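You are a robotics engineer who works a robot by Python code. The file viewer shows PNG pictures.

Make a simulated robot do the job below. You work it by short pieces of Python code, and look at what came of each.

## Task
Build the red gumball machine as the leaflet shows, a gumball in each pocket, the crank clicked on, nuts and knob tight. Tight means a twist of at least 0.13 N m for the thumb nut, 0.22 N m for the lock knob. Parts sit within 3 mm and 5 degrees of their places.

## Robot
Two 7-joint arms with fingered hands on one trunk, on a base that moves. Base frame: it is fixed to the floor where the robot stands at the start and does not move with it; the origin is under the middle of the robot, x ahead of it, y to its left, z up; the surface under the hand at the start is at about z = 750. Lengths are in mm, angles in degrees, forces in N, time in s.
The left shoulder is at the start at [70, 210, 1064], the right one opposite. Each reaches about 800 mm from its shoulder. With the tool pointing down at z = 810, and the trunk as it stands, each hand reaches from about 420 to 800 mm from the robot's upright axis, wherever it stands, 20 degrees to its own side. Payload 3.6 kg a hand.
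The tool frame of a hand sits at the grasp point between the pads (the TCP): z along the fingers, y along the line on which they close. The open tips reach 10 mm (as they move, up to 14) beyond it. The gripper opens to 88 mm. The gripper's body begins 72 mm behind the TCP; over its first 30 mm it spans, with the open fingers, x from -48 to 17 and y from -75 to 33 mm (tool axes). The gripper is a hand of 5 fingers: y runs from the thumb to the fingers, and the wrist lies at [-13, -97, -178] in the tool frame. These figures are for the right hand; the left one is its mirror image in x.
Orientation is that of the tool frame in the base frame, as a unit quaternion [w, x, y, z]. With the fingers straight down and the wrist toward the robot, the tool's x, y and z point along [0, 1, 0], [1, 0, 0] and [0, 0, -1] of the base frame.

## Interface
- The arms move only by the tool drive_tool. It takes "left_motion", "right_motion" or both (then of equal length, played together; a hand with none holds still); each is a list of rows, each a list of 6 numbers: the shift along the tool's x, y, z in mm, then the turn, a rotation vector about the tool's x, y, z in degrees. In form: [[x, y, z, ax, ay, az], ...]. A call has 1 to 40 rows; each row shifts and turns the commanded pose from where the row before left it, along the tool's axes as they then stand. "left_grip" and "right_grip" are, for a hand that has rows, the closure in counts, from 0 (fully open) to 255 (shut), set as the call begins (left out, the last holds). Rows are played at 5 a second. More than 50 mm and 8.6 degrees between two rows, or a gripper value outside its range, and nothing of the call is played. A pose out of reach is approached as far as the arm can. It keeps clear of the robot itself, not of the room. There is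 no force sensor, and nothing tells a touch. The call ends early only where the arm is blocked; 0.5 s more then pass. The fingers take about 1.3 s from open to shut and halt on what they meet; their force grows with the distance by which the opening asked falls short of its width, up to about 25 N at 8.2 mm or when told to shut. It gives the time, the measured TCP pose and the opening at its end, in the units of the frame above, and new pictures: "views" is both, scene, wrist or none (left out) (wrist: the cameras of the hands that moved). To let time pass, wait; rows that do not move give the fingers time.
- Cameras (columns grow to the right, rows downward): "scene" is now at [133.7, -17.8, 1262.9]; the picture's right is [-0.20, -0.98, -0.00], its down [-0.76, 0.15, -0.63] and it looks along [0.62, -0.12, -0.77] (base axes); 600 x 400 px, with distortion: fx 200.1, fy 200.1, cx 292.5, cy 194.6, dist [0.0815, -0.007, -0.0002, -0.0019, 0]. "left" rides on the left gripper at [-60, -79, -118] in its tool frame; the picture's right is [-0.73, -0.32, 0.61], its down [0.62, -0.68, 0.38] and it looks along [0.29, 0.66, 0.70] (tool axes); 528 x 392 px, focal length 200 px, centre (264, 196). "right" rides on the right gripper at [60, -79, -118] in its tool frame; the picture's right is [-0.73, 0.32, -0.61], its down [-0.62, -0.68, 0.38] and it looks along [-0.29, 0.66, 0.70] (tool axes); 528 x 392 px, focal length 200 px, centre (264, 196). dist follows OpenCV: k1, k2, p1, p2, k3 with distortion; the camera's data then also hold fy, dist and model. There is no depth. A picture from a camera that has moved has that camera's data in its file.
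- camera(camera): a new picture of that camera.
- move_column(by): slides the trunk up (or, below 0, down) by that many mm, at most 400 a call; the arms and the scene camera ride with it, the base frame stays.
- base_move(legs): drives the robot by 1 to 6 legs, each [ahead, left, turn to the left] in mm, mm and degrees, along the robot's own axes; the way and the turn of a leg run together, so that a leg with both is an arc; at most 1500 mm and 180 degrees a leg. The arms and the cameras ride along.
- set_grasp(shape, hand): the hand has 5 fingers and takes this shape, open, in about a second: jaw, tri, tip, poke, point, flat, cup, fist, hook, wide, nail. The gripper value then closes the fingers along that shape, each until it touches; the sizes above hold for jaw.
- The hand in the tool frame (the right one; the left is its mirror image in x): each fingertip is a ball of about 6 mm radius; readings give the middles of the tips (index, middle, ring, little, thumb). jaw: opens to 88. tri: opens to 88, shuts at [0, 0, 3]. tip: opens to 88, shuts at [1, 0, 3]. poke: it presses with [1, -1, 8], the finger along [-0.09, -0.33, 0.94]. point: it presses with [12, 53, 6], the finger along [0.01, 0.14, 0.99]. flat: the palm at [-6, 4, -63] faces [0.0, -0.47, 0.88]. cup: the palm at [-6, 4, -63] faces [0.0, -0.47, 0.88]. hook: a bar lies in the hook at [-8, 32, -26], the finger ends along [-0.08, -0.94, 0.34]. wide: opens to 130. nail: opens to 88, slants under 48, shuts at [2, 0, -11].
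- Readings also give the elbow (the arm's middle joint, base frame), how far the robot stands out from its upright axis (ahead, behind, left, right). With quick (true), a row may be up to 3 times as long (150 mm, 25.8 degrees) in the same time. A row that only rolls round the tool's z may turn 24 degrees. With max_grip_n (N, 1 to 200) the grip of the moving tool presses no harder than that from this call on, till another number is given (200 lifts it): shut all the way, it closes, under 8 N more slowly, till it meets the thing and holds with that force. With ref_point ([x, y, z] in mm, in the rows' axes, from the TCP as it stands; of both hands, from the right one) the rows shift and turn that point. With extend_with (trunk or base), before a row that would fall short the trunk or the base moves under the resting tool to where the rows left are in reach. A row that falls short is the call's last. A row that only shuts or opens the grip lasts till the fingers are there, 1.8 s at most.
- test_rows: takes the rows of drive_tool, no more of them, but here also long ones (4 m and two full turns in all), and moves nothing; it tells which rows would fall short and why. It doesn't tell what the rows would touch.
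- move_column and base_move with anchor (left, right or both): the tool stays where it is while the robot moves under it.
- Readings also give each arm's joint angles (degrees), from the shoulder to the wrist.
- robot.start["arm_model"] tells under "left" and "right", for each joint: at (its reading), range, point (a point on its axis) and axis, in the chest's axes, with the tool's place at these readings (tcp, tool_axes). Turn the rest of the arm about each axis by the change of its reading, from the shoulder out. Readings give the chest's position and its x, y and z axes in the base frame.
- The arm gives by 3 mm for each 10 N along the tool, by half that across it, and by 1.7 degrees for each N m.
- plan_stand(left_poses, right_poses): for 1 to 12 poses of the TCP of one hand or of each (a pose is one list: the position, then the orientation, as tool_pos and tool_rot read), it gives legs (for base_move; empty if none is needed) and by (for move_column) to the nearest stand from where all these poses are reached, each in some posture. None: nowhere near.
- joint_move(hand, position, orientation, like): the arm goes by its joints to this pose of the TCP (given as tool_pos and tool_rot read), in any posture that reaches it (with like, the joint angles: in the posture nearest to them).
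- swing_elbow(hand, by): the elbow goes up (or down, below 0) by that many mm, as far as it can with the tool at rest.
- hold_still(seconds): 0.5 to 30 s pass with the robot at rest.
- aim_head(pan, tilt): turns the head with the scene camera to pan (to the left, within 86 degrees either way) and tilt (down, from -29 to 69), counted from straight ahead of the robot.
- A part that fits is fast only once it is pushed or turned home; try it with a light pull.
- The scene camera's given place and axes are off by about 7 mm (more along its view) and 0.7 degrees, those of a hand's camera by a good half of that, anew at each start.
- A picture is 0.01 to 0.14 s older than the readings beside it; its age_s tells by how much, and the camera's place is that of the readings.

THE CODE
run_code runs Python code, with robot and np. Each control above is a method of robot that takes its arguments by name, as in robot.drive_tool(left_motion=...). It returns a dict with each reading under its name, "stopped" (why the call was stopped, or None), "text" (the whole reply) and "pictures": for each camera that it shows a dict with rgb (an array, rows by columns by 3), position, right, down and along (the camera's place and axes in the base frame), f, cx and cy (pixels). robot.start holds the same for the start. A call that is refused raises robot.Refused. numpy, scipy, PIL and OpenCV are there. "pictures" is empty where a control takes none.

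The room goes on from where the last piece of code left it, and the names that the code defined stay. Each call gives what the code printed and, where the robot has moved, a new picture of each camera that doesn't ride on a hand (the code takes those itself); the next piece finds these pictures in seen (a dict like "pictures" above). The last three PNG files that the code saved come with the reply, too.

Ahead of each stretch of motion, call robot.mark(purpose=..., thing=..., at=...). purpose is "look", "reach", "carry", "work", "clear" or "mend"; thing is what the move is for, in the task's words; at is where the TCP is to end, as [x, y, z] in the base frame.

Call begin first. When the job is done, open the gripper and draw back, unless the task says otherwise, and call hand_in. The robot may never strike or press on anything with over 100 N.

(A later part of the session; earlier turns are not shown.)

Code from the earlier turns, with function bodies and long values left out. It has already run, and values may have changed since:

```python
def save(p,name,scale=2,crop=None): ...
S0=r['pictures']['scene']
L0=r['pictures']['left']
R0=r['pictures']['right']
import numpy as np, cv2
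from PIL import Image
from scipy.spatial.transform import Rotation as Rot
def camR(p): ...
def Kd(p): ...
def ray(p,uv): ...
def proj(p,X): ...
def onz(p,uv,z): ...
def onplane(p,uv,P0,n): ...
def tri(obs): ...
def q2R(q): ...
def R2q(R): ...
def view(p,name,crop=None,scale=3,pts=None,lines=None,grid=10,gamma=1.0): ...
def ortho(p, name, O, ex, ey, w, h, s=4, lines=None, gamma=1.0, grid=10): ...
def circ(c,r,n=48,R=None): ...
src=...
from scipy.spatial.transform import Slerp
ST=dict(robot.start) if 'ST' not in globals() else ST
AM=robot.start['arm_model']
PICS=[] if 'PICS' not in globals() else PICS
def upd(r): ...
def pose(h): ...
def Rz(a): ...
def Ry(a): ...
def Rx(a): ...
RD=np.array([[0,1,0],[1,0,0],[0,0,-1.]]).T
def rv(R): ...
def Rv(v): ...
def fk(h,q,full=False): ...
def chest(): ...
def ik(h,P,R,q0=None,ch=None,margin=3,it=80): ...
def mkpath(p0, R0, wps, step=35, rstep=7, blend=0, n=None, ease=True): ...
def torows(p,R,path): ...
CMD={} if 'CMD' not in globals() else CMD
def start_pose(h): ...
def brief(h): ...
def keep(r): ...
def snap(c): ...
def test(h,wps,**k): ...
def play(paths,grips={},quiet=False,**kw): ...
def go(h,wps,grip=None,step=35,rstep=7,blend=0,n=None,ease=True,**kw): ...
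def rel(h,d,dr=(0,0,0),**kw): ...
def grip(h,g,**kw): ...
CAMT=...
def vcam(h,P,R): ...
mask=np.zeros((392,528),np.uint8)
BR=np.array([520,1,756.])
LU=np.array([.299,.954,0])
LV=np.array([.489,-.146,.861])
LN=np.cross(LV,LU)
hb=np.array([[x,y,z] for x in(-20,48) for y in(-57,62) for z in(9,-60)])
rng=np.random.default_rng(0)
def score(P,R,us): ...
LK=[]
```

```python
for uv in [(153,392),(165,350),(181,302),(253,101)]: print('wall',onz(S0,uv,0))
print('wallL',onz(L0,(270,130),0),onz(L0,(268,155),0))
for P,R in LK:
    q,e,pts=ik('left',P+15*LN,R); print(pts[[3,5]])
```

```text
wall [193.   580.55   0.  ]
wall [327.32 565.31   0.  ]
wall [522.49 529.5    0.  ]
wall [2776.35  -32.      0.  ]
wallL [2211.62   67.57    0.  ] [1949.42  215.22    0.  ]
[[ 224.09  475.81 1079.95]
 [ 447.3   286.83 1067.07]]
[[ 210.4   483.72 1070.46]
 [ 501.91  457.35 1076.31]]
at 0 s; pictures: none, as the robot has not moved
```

```python
P1=LK[0][0]+12*LN;R1=LK[0][1]
robot.mark(purpose='look',thing='leaflet',at=P1.tolist())
r=go('left',[([560,150,1015],None),(P1,R1)],blend=60,step=40)
L1=snap('left'); S1=snap('scene')
view(L1,'a.png',scale=3,grid=0)
```

```text
left pos [577.9 211.2 931.8] gap 87.6 q [109.5, 63.9, -113.0, 111.6, 62.2, -34.8, 61.9] elb [224.0, 472.5, 1104.4] chestz 1064.3 t 3.1
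   meas-cmd [-0.59  2.77  2.51] rot [0.1  0.19 0.2 ]
at 3 s; pictures: scene, a.png
```

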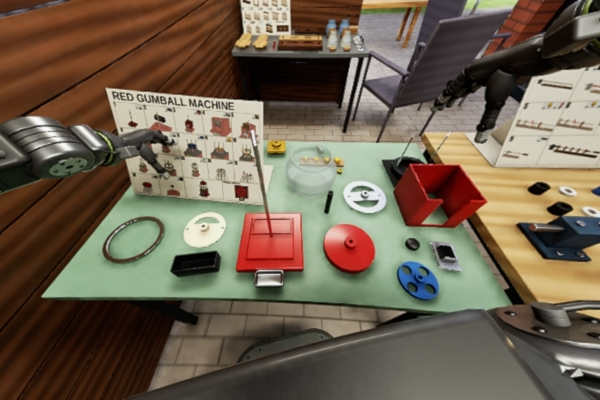

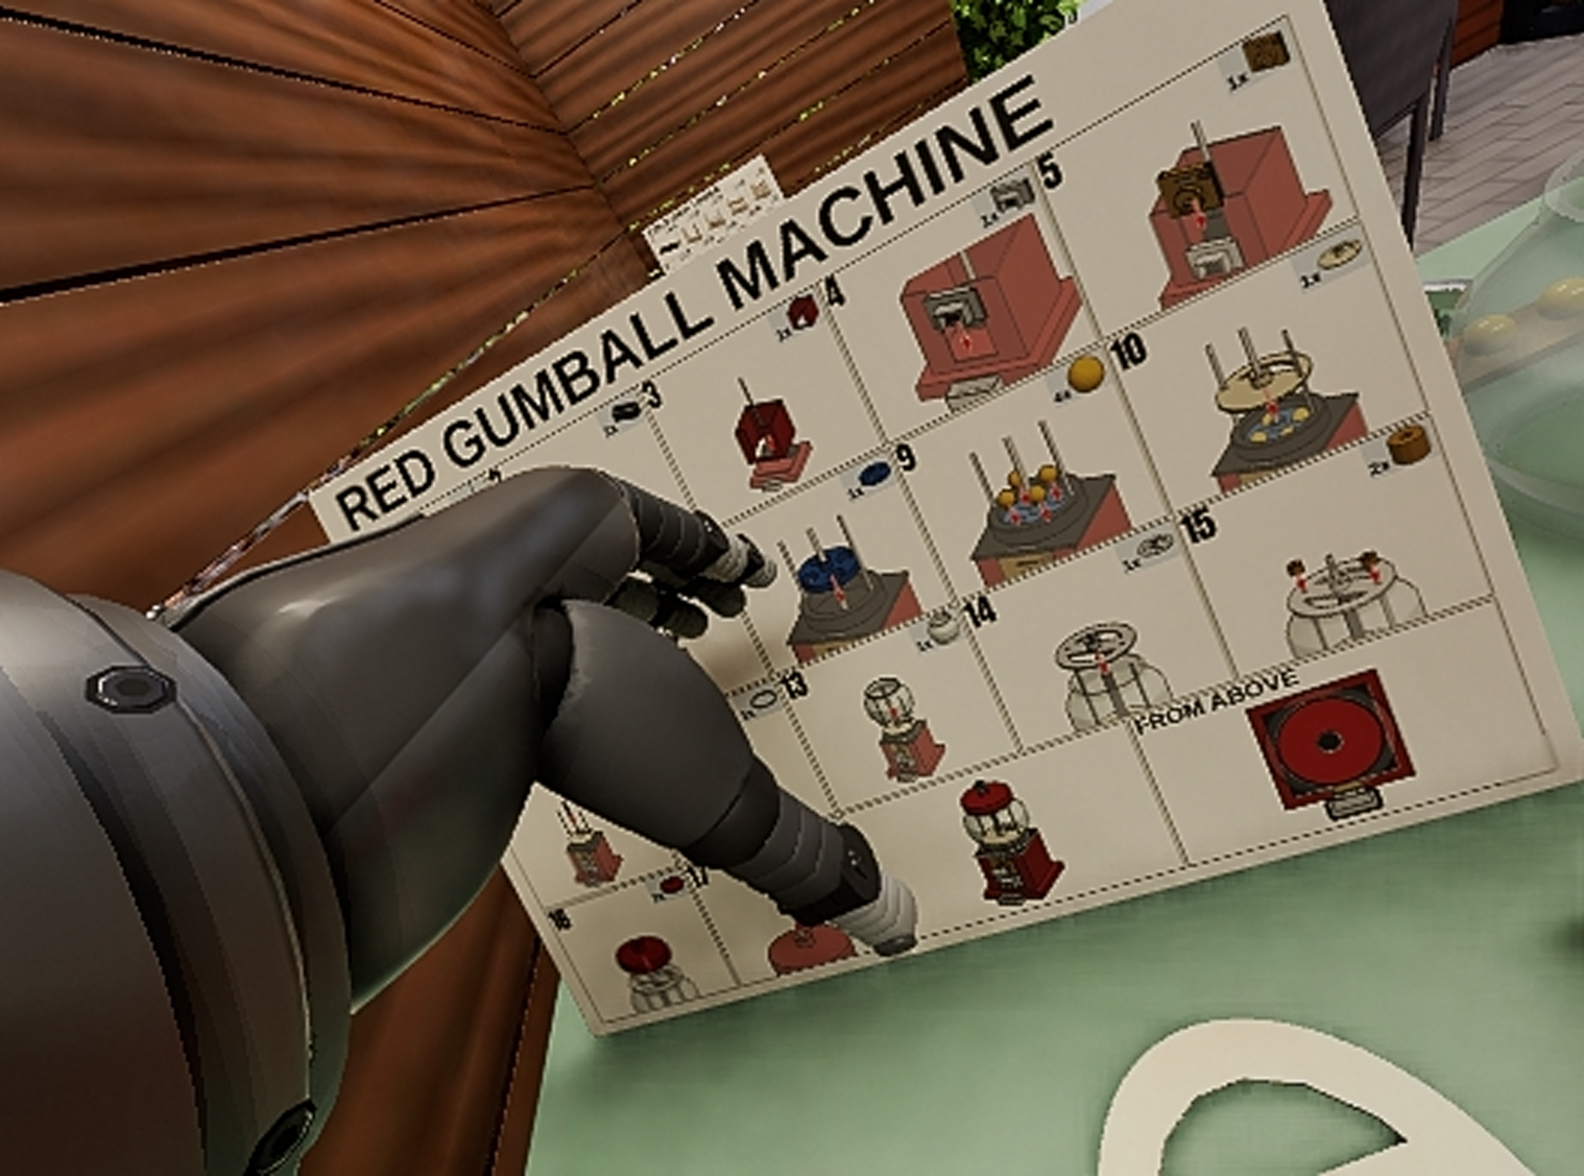

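```python
ortho(L1,'a.png',BR+120*LU+145*LV,-LU,LV,260,290,6,grid=0,gamma=0.8)
best=(-99,None);x=np.array([570,300,930,20,10,-10.]);us=np.linspace(235,390,5)
for it in range(6000):
    y=x+rng.normal(size=6)*[30,30,30,8,8,8]*rng.choice([1,.3,2])
    if abs(y[3])>50 or abs(y[4])>40 or abs(y[5])>25: continue
    R=Rz(y[3])@Ry(-y[4])@Rx(y[5])@RD
    W=y[:3]+R@[13,-97,-178]
    if .19*W[0]+.98*W[1]>605-125 or .19*y[0]+.98*y[1]>605-140: continue
    s=score(y[:3]-10*LN,R,us)-0.00003*(y[3:]**2).sum()
    if s>best[0]: best=(s,y,R);x=y
print(best[0],best[1],ik('left',best[1][:3],best[2])); P2,R2=best[1][:3],best[2]
print(test('left',[(P2,R2)]))
```

```text
0.9766427098218912 [630.08 348.56 915.76  18.81  23.99 -17.35] (array([ 100.74,   68.98, -109.88,  102.14,   32.81,  -37.41,   88.5 ]), np.float64(0.011261137550295093), array([[  68.7 ,  144.2 , 1064.31],
       [  68.7 ,  212.1 , 1064.23],
       [ 101.12,  297.98, 1070.36],
       [ 203.68,  488.63, 1079.59],
       [ 296.84,  464.11, 1063.68],
       [ 461.49,  359.86, 1028.04],
       [ 510.43,  362.75, 1003.19]]))
every row is in reach
left fingertips at the last pose, as now bent (base frame): [[673.0, 360.0, 936.0], [671.0, 373.0, 932.0], [667.0, 387.0, 930.0], [655.0, 401.0, 940.0], [586.0, 336.0, 895.0]]
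at 3 s; pictures: scene, a.png
```

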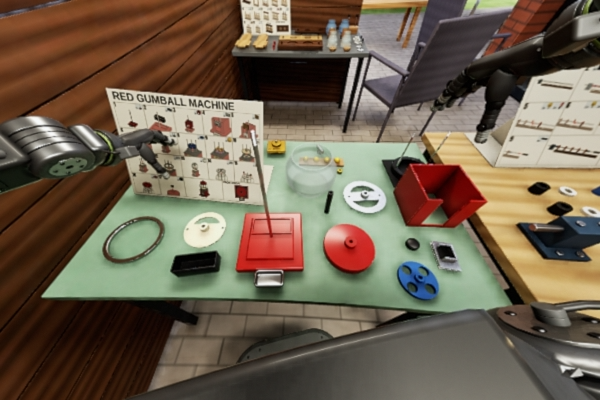

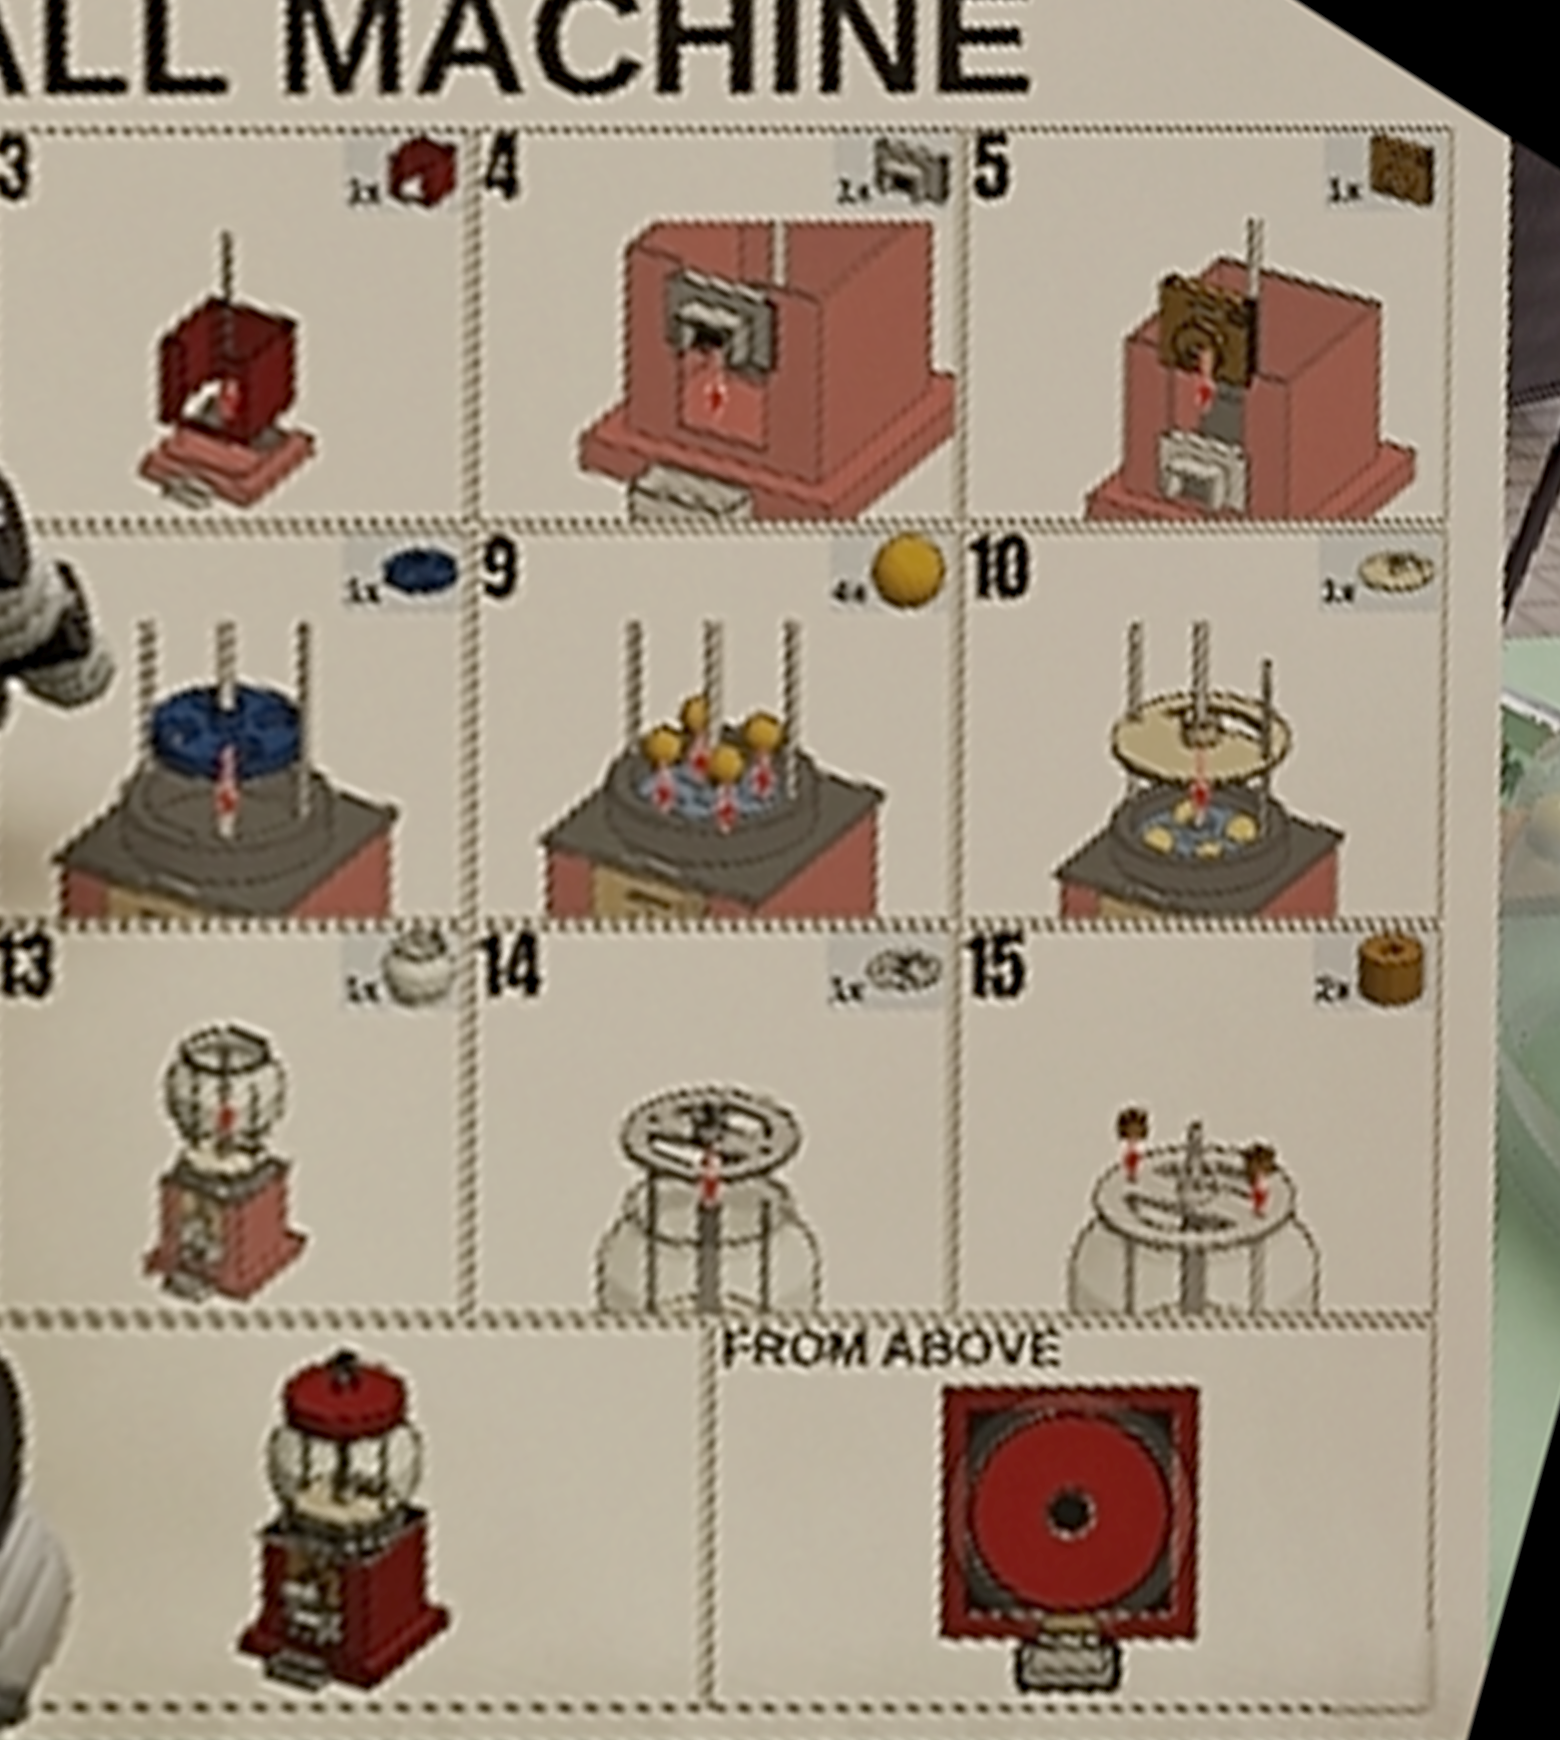

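```python
print(ST['stands out'])
best=(-99,None);x=best0=np.r_[P2,18,24,-17.]
q0=np.array(ST['left_joint angles'])
for it in range(2500):
    y=x+rng.normal(size=6)*[30,30,30,8,8,8]*rng.choice([1,.3,2])
    if abs(y[3])>50 or abs(y[4])>40 or abs(y[5])>25: continue
    R=Rz(y[3])@Ry(-y[4])@Rx(y[5])@RD
    s=score(y[:3]-10*LN,R,us)-0.00003*(y[3:]**2).sum()
    if s>best[0]:
        q,e,pts=ik('left',y[:3],R)
        if e>1 or (pts[:,:2]@[.19,.98]).max()>506 or (pts[5:,:2]@[.19,.98]).max()>470: continue
        best=(s,y,R);x=y
print(best[0],best[1],ik('left',best[1][:3],best[2])); P2,R2=best[1][:3],best[2]
```

```text
[639.0, 267.0, 546.0, 553.0]
0.902745925983346 [641.52 355.45 956.27  10.66  11.83  -4.57] (array([ 114.26,   59.69, -115.88,   89.82,   67.94,  -46.86,   53.59]), np.float64(0.049112399445838485), array([[  68.7 ,  144.2 , 1064.31],
       [  68.7 ,  212.1 , 1064.23],
       [ 111.03,  291.53, 1083.31],
       [ 235.6 ,  463.74, 1125.4 ],
       [ 331.77,  446.87, 1124.24],
       [ 507.88,  357.45, 1108.92],
       [ 549.13,  361.71, 1072.85]]))
at 3 s; pictures: none, as the robot has not moved
```

```python
P2=P2+np.array([-8,-5,-5])
robot.mark(purpose='look',thing='leaflet',at=P2.tolist())
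r=go('left',[(P2,R2)],step=35)
L2=snap('left'); S2=snap('scene')
print(ST['stands out'])
ortho(L2,'a.png',BR+285*LU+145*LV,-LU,LV,260,290,6,grid=0,gamma=0.8)
```

```text
left pos [631.6 353.2 952.4] gap 87.6 q [114.7, 62.2, -115.5, 93.6, 66.3, -47.9, 54.8] elb [226.7, 467.9, 1121.1] chestz 1063.0 t 4.9
   meas-cmd [-1.92  2.75  1.13] rot [ 0.06  0.02 -0.31]
[690.0, 267.0, 540.0, 552.0]
at 5 s; pictures: scene, a.png
```

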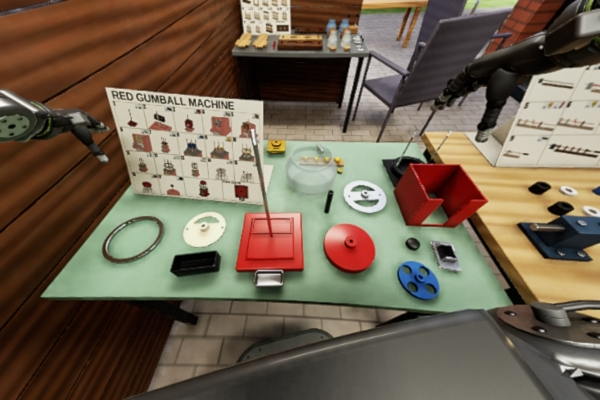

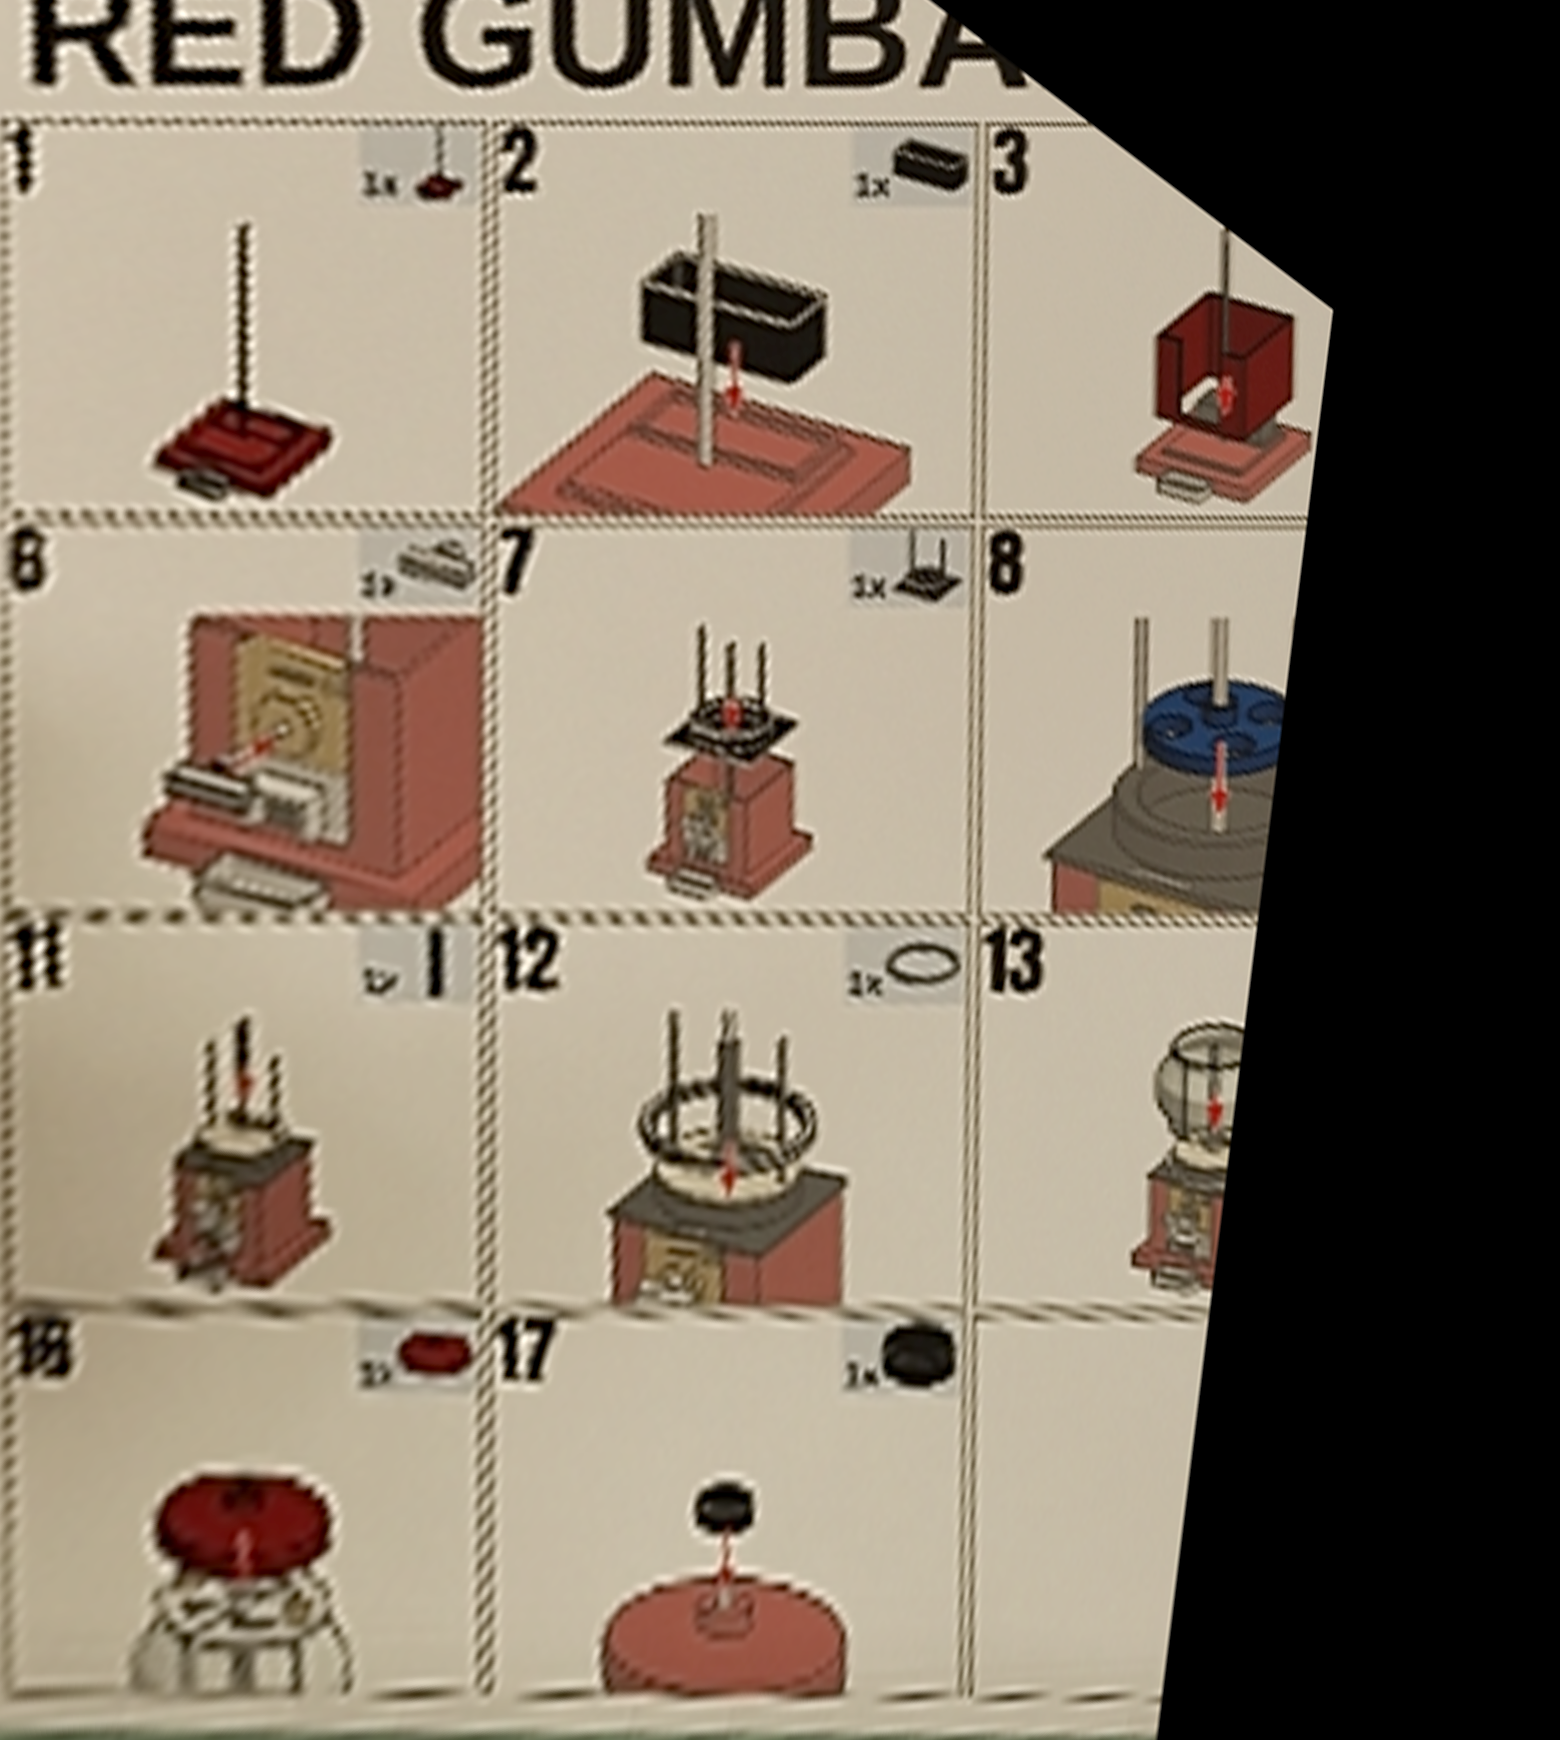

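```python
def avg(c,n=6):
    ps=[robot.camera(camera=c)['pictures'][c] for i in range(n)]
    p=dict(ps[-1]);p['rgb']=np.round(np.mean([q['rgb'].astype(float) for q in ps],0)).astype(np.uint8)
    p['cam']=c;p['st']=dict(ST);p['id']=len(PICS);PICS.append(p);return p
S2=avg('scene')
view(S2,'a.png',(160,200,320,300),9,gamma=0.55)
print(S0['position'],S1['position'],S2['position'],S0['along'],S2['along'])
print(S0['st']['robot x, y, heading'],ST['robot x, y, heading'],ST['chest position'],ST['chest axes'],ST['right_tool_pos'])
PG=np.array([372,185,880.]);RG=Rz(-94)@RD
print(ik('left',PG,RG));print(ik('left',PG-[0,0,100],RG))
print(test('left',[(PG,RG),(PG-[0,0,100],RG),(PG,RG),([440,-18,860],Rz(-102)@RD),([440,-18,800],Rz(-102)@RD)]))
```

```text
[ 133.7  -17.8 1262.9] [ 133.1  -16.5 1263.3] [ 133.2  -16.3 1261.6] [ 0.62 -0.12 -0.77] [ 0.62 -0.13 -0.77]
[-2.3, -0.8, -0.1] [-2.3, -0.8, -0.1] [2.1, 0.1, 1063.0] [[1.0, 0.0, -0.0018], [0.0, 1.0, 0.0], [0.0018, 0.0, 1.0]] [379.7, -344.7, 1082.6]
(array([ 110.47,   70.69, -114.3 ,  124.82,  121.3 ,  -56.31,  -52.09]), np.float64(0.23672983358547187), array([[  69.8 ,  143.8 , 1062.98],
       [  69.8 ,  211.7 , 1062.88],
       [  98.29,  298.53, 1073.48],
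       [ 192.39,  492.45, 1095.62],
       [ 271.79,  436.73, 1084.44],
       [ 391.24,  280.94, 1057.81],
       [ 388.9 ,  247.95, 1013.92]]))
(array([  98.94,   66.97, -121.57,  121.01,  114.28,  -43.2 ,  -58.93]), np.float64(0.08277223859802144), array([[  69.8 ,  143.8 , 1062.98],
       [  69.8 ,  211.7 , 1062.88],
       [ 105.37,  296.36, 1068.44],
       [ 213.23,  484.28, 1069.79],
       [ 285.54,  431.4 , 1030.96],
       [ 391.42,  280.78,  957.81],
       [ 389.07,  247.79,  913.92]]))
every row is in reach
left fingertips at the last pose, as now bent (base frame): [[423.0, -63.0, 799.0], [437.0, -67.0, 798.0], [451.0, -70.0, 801.0], [464.0, -71.0, 817.0], [449.0, 33.0, 800.0]]
at 5 s; pictures: scene, a.png
```

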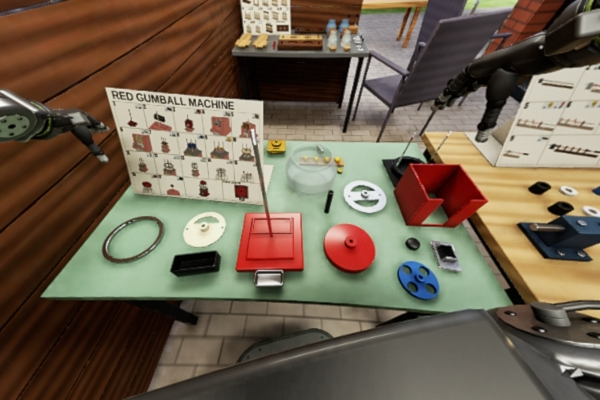

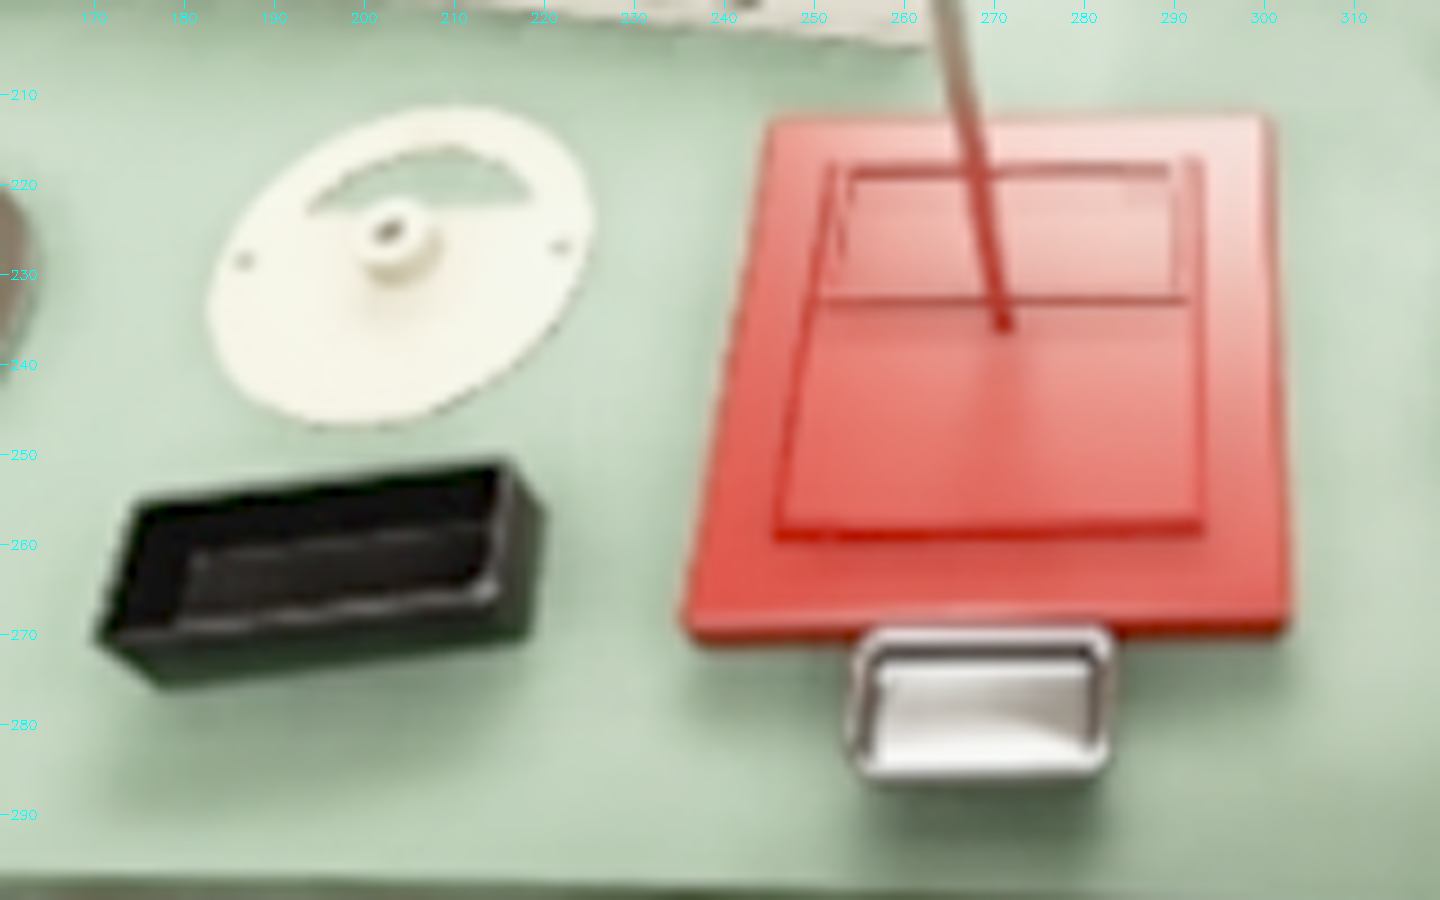

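```python
MO=np.array([402,-10,0.]);MY=-11.8
def M(u,v,z): return MO+Rz(MY)@np.array([u,v,0.])+[0,0,z]
def toM(P): 
    P=np.array(P,float); return (P-MO)@Rz(MY)
def MR(yaw=0): return Rz(MY+yaw)@RD
def standch(u,v,z=1064,hd=0): return (M(u,v,z),Rz(MY+hd))
def chk(h,poses,ch,q0=None):
    q=q0 if q0 is not None else AM[h]['at']
    for n,P,R in poses:
        q,e,pts=ik(h,P,R,q,ch,it=150); print(f'{h:5s} {n:10s} err {e:5.1f} q',np.round(q).astype(int),'elb',np.round(toM(pts[3])).astype(int),'wr',np.round(toM(pts[5])).astype(int))
for st in [(-480,-200,1064),(-480,-200,1250)]:
    ch=standch(*st);print(st)
    chk('left',[('box',M(-71,184,775),MR(-82)),('boxput',M(37,0,800),MR(-90)),('body',M(113,-392,860),MR(-92)),('bodyup',M(113,-392,1220),MR(-92)),('over',M(0,64,1220),MR(-90)),('down',M(0,64,880),MR(-90))],ch)
    chk('right',[('body',M(113,-520,860),MR(88)),('bodyup',M(113,-520,1220),MR(88)),('over',M(0,-64,1220),MR(90)),('down',M(0,-64,880),MR(90)),('chute',M(-42,-443,765),MR(90))],ch,[90,60,100,100,-90,-50,0])
    chk('right',[('body',M(113,-520,860),MR(88)),('bodyup',M(113,-520,1220),MR(88)),('over',M(0,-64,1220),MR(90)),('down',M(0,-64,880),MR(90)),('chute',M(-42,-443,765),MR(90))],ch)
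print(toM(onz(S0,(423,133),750)),toM(onz(S0,(530,303),750)),toM(onz(S0,(41,297),750)),toM(onz(S0,(512,304),750)),toM(onz(S0,(416,142.5),750)))
print(toM(onz(S0,(316,329),0)),toM(onz(S0,(316,329),250)))
```

```text
(-480, -200, 1064)
left  box        err   0.0 q [  83   83 -102   95  127  -63  -86] elb [-347  312 1049] wr [-72 282 953]
left  boxput     err   0.0 q [  86   52 -100   86  124  -59  -69] elb [-200  234 1044] wr [ 50  97 978]
left  body       err  17.0 q [ 87 -20 -90  20 119 -63 -60] elb [-134 -121 1049] wr [ 108 -284 1036]
left  bodyup     err  74.6 q [ 123  -20 -102   11  150  -78  -50] elb [-177 -120 1213] wr [  47 -246 1353]
left  over       err  58.0 q [ 160   45 -141   79  161  -78  -66] elb [-313  215 1272] wr [ -45  149 1370]
left  down       err   0.0 q [ 126   55 -143   94  149  -58  -83] elb [-247  254 1156] wr [  13  161 1058]
right body       err 130.2 q [117  -3 138  95 -87 -78 169] elb [-129 -413 1186] wr [ -16 -610 1002]
right bodyup     err 239.9 q [153 -14 129 101 -95 -78 169] elb [-272 -416 1339] wr [ -71 -618 1270]
right over       err 418.6 q [ 167  -20  144  118 -100  -78  169] elb [-324 -320 1346] wr [-135 -510 1227]
right down       err 326.0 q [ 77 -20 144  36 -56 -78 169] elb [-131 -320  975] wr [ 102 -315  798]
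right chute      err  52.3 q [113 -11 144 114 -86 -76 169] elb [-123 -367 1163] wr [ -87 -545  933]
right body       err  32.8 q [-63 137  34  66 161 -62 -97] elb [-191 -605 1151] wr [  85 -599 1056]
right bodyup     err  87.9 q [-35 142  40  55 161 -78 -77] elb [-251 -584 1260] wr [  25 -590 1358]
right over       err 172.4 q [-58 144  97  91 122 -50 -10] elb [-208 -566 1234] wr [ -47 -344 1337]
right down       err 142.8 q [-63 144  60 118 115 -16 -23] elb [-172 -569 1172] wr [ -68 -314 1071]
right chute      err   0.1 q [-63 127  28 102 154 -38 -95] elb [-227 -646 1131] wr [ -29 -540  943]
(-480, -200, 1250)
left  box        err   0.1 q [  56   64 -101   69  142  -48 -112] elb [-283  275 1156] wr [-72 282 953]
left  boxput     err   0.1 q [  67   38 -105   62  133  -48  -93] elb [-178  180 1142] wr [ 50  97 978]
left  body       err  86.1 q [ 67 -15 -94  17 117 -48 -71] elb [-157 -121 1139] wr [  96 -218 1029]
left  bodyup     err  57.8 q [104 -17 -87  21 125 -74 -52] elb [-144 -120 1323] wr [ 117 -234 1393]
left  over       err   0.2 q [ 136   56 -129   87  148  -78  -70] elb [-265  252 1374] wr [  12  161 1398]
left  down       err   0.0 q [  92   52 -131   82  148  -44  -98] elb [-205  239 1237] wr [  13  161 1058]
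right body       err 110.7 q [ 94   0 144  79 -75 -67 169] elb [-105 -429 1252] wr [  -5 -594 1032]
right bodyup     err 174.5 q [136 -12 132 105 -89 -78 169] elb [-199 -427 1473] wr [ -39 -623 1326]
right over       err 376.6 q [160 -20 144 141 -89 -78 169] elb [-301 -320 1524] wr [-181 -506 1332]
right down       err 235.2 q [ 62 -20 144  38 -51 -78 169] elb [-164 -320 1090] wr [   7 -323  853]
right chute      err  46.3 q [ 82  -9 144  89 -70 -72 169] elb [-112 -376 1188] wr [ -81 -539  947]
right body       err   7.7 q [  70   25 -112   11  153  -78 -115] elb [-143 -514 1143] wr [ 113 -613 1041]
right bodyup     err  30.8 q [ 128   41 -140   57  161  -78  -88] elb [-207 -595 1385] wr [  86 -604 1392]
right over       err   0.0 q [ 128    2 -120   74  161  -50  -44] elb [-163 -393 1431] wr [  13 -161 1398]
right down       err   0.3 q [  90   -5 -132   68  150  -22  -59] elb [-108 -363 1232] wr [  12 -161 1058]
right chute      err   0.0 q [  69   48 -120   76  144  -36 -104] elb [-210 -622 1158] wr [ -29 -540  943]
[ 501.71 -609.78  750.  ] [-137.72 -572.72  750.  ] [-130.99  483.19  750.  ] [-141.71 -535.46  750.  ] [ 437.32 -558.53  750.  ]
[-118.78 -182.38    0.  ] [-146.94 -158.65  250.  ]
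at 5 s; pictures: none, as the robot has not moved
```

```python
for n,a,b in [('tfl',(427.0,199.3),(181.2,301.2)),('tfr',(487.1,201.0),(258.7,355.7)),('tbl',(409.6,163.4),(251.2,240.2))]:
    X,e=tri([(S0,a),(R0,b)]);print(n,toM(X),e)
for uv in [(405.7,225.7),(454.3,227.1),(393.1,191.0)]: print(toM(onz(S0,uv,748)))
for uv in [(427.0,199.3),(487.1,201.0),(409.6,163.4),(459.6,164.1)]: print(toM(onz(S0,uv,870)))
def TR(yaw,a=0,b=0): # machine-frame yaw, tilt a about the tool's y (toward +x), b about the tool's x
    return MR(yaw)@Ry(a)@Rx(b)
def lim(h,q):
    lo,hi=np.array(AM[h]['range']).T; return np.minimum(q-lo,hi-q)
def chain(h,poses,q):
    worst=99;out=[]
    for P,R,ch in poses:
        q,e,pts=ik(h,P,R,q,ch,margin=8,it=60);out.append((q,e,pts))
        worst=min(worst,-e)
    return worst,out
for a in (20,35):
  RL=TR(-90,a);RR=TR(90,-a)
  if a==20: print(RL[:,2],RR[:,2])
  for u in (-420,-480):
    for v in (-170,-220,-270):
      for z0,z1 in ((1064,1300),(1200,1390)):
        c0=standch(u,v,z0);c1=standch(u,v,z1)
        wl,ol=chain('left',[(M(113,-392,850),RL,c0),(M(113,-392,1210),RL,c1),(M(0,64,1210),RL,c1),(M(0,64,870),RL,c0)],AM['left']['at'])
        wr,orr=chain('right',[(M(113,-520,850),RR,c0),(M(113,-520,1210),RR,c1),(M(0,-64,1210),RR,c1),(M(0,-64,870),RR,c0)],AM['right']['at'])
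        print(a,u,v,z0,np.round([o[1] for o in ol]),np.round([o[1] for o in orr]))
```

```text
tfl [  17.37 -359.76  905.99] [[2.6, 1.3], [0.0, -4.5]]
tfr [  43.3  -523.43  870.  ] [[4.5, 0.8], [-1.7, -5.1]]
tbl [ 194.86 -407.32  851.86] [[1.0, 0.8], [0.2, -1.7]]
[  47.91 -387.35  748.  ]
[  46.34 -517.33  748.  ]
[ 179.77 -393.01  748.  ]
[  49.28 -385.48  870.  ]
[  45.48 -515.31  870.  ]
[ 178.31 -390.66  870.  ]
[ 173.53 -519.55  870.  ]
[ 0.33 -0.07 -0.94] [ 0.33 -0.07 -0.94]
20 -420 -170 1064 [0. 0. 0. 0.] [0. 0. 0. 0.]
20 -420 -170 1200 [0. 0. 0. 0.] [0. 0. 0. 0.]
20 -420 -220 1064 [0. 0. 0. 0.] [0. 0. 0. 0.]
20 -420 -220 1200 [0. 0. 0. 0.] [0. 0. 0. 0.]
20 -420 -270 1064 [0. 0. 0. 0.] [  0.   0. 184. 212.]
20 -420 -270 1200 [0. 0. 0. 0.] [0. 0. 0. 0.]
20 -480 -170 1064 [4. 6. 0. 0.] [ 30.   0. 112. 142.]
20 -480 -170 1200 [21.  3.  0.  0.] [0. 0. 0. 0.]
20 -480 -220 1064 [0. 0. 0. 0.] [ 26.   0. 153. 183.]
20 -480 -220 1200 [0. 0. 0. 0.] [0. 0. 0. 0.]
20 -480 -270 1064 [0. 0. 0. 0.] [ 24.   0. 197. 225.]
20 -480 -270 1200 [0. 0. 0. 0.] [ 96.  11. 220. 285.]
35 -420 -170 1064 [0. 0. 0. 0.] [0. 0. 0. 0.]
35 -420 -170 1200 [0. 0. 0. 0.] [0. 0. 0. 0.]
35 -420 -220 1064 [0. 0. 0. 0.] [0. 0. 0. 0.]
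35 -420 -220 1200 [0. 0. 0. 0.] [0. 0. 0. 0.]
35 -420 -270 1064 [0. 0. 0. 0.] [  0.   0. 182. 211.]
35 -420 -270 1200 [0. 0. 0. 0.] [0. 0. 0. 0.]
35 -480 -170 1064 [0. 0. 0. 0.] [0. 0. 0. 0.]
35 -480 -170 1200 [3. 0. 0. 0.] [0. 0. 0. 0.]
35 -480 -220 1064 [0. 0. 0. 0.] [ 17.   0. 149. 181.]
35 -480 -220 1200 [0. 0. 0. 0.] [0. 0. 0. 0.]
35 -480 -270 1064 [0. 0. 0. 0.] [ 15.   0. 193. 223.]
35 -480 -270 1200 [0. 0. 0. 0.] [ 80.   0. 217. 285.]
at 5 s; pictures: none, as the robot has not moved
```

```python
def base_to(u,v,hd=0,**kw):
    x,y,th=ST['robot x, y, heading']; T=M(u,v,0); dth=MY+hd-th
    d=Rz(-(th+dth/2))@(T-[x,y,0])
    r=upd(robot.base_move(legs=[[float(d[0]),float(d[1]),float(dth)]],**kw)); CMD.clear()
    x,y,th=ST['robot x, y, heading']; print('base at',toM([x,y,0]),th-MY,r['stopped'],ST['stands out']); return r
PG=np.array([368,183,880.]);RG=Rz(-94)@RD
robot.mark(purpose='reach',thing='coin box',at=[368,183,778])
r=base_to(-450,-170)
print(brief('left'));print(brief('right'))
L3=snap('left');R3=snap('right');S3=avg('scene')
r=upd(robot.set_grasp(shape='wide',hand='left')); print(ST['left_fingertips'],ST['left_finger_gap'])
print(test('left',[(PG,RG)]))
view(R3,'a.png',scale=3,grid=20)
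```

```text
base at [-451.36 -167.64    0.  ] 0.10000000000000142 None [690.0, 267.0, 539.0, 553.0]
left pos [618.4 133.9 953.2] gap 87.6 q [114.7, 62.2, -115.5, 93.6, 66.2, -47.9, 54.9] elb [246.0, 331.1, 1121.6] chestz 1062.9 t 6.5
right pos [ 228.2 -498.4 1083.9] gap 87.7 q [30.4, 121.0, -4.2, 125.6, 110.5, -63.8, 31.5] elb [-153.3, -549.7, 1211.2] chestz 1062.9 t 6.5
[[-5.6, 68.3, -10.8], [9.2, 68.2, -8.7], [22.7, 67.2, -11.9], [36.7, 61.0, -26.8], [0.1, -69.0, -12.1]] 127.3
every row is in reach
left fingertips at the last pose, as now bent (base frame): [[358.0, 115.0, 892.0], [372.0, 115.0, 890.0], [386.0, 115.0, 892.0], [400.0, 120.0, 908.0], [373.0, 254.0, 892.0]]
at 7 s; pictures: scene, a.png
```

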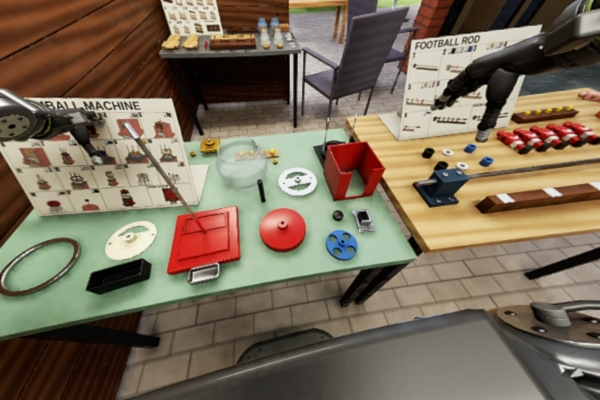

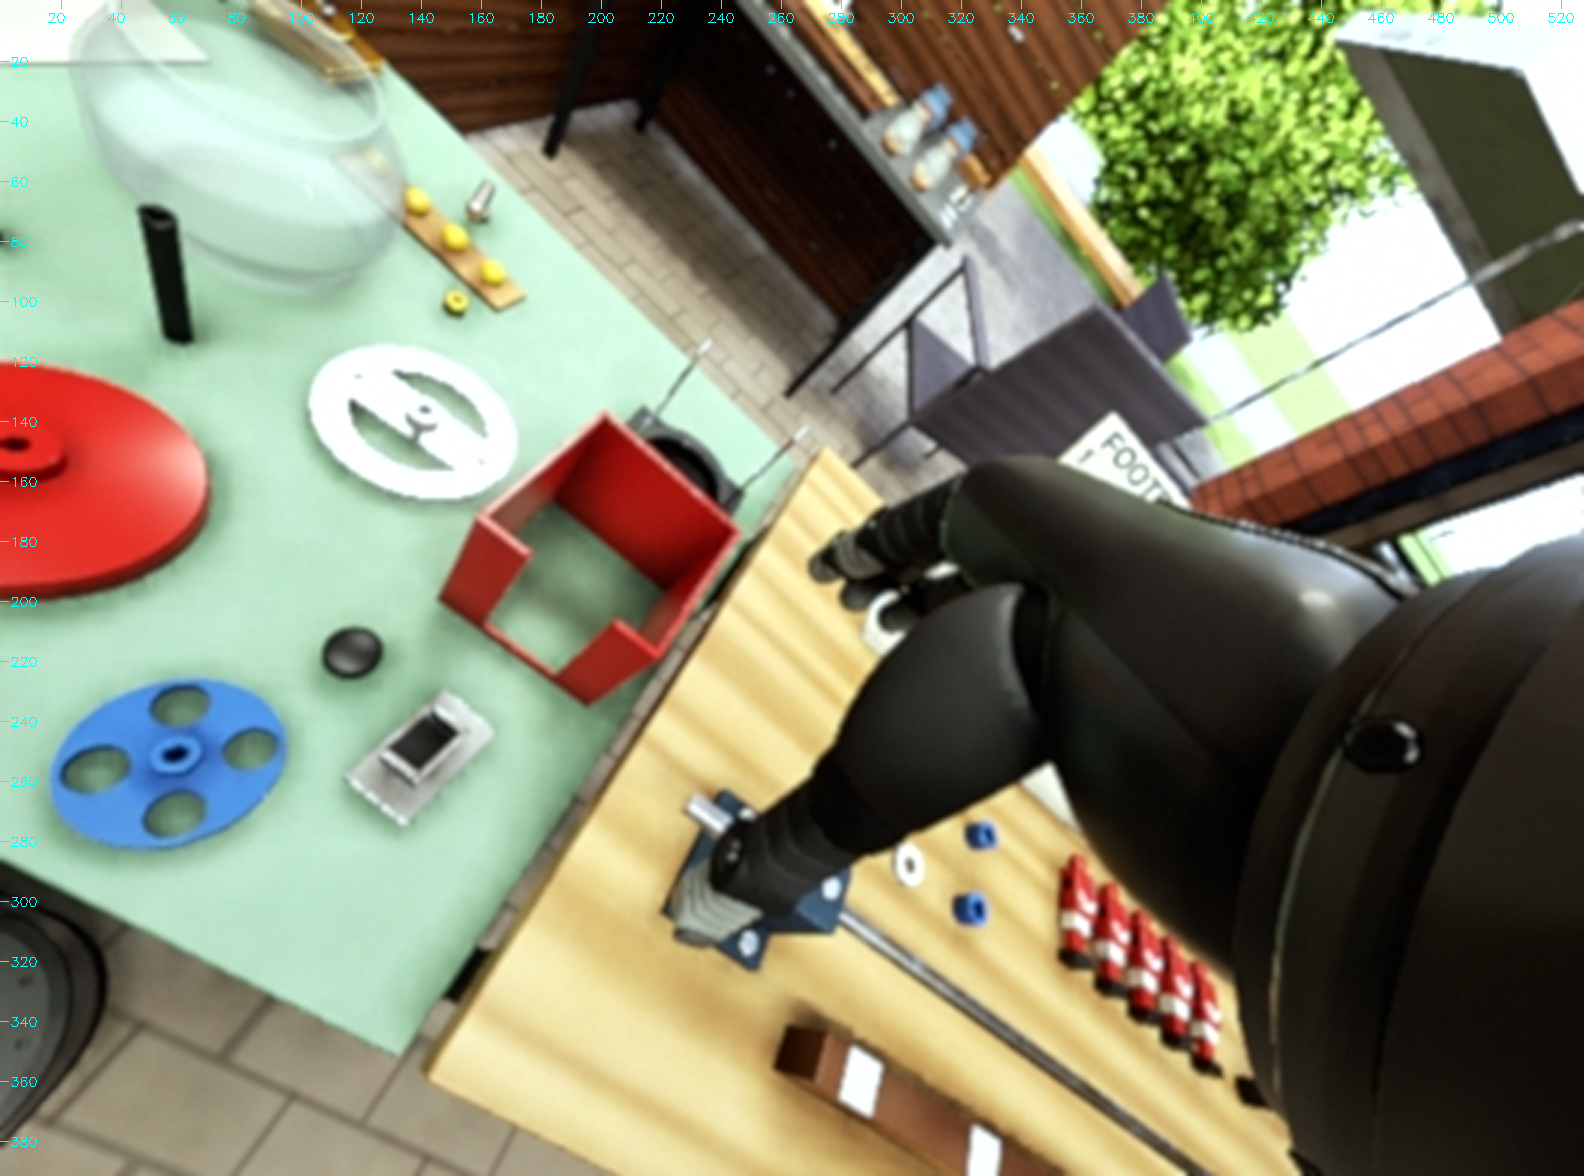

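```python
r=go('left',[(PG,RG)],step=40,rstep=8)
L4=avg('left');S4=avg('scene')
view(L4,'a.png',scale=3,grid=20,gamma=0.75)
```

```text
left pos [368.8 183.6 881.1] gap 129.8 q [107.1, 91.6, -107.4, 111.3, 123.2, -73.7, -67.7] elb [125.0, 406.2, 1059.0] chestz 1063.2 t 10.8
   meas-cmd [0.8 0.6 1.1] rot [-0.   -0.11 -0.24]
at 11 s; pictures: scene, a.png
```

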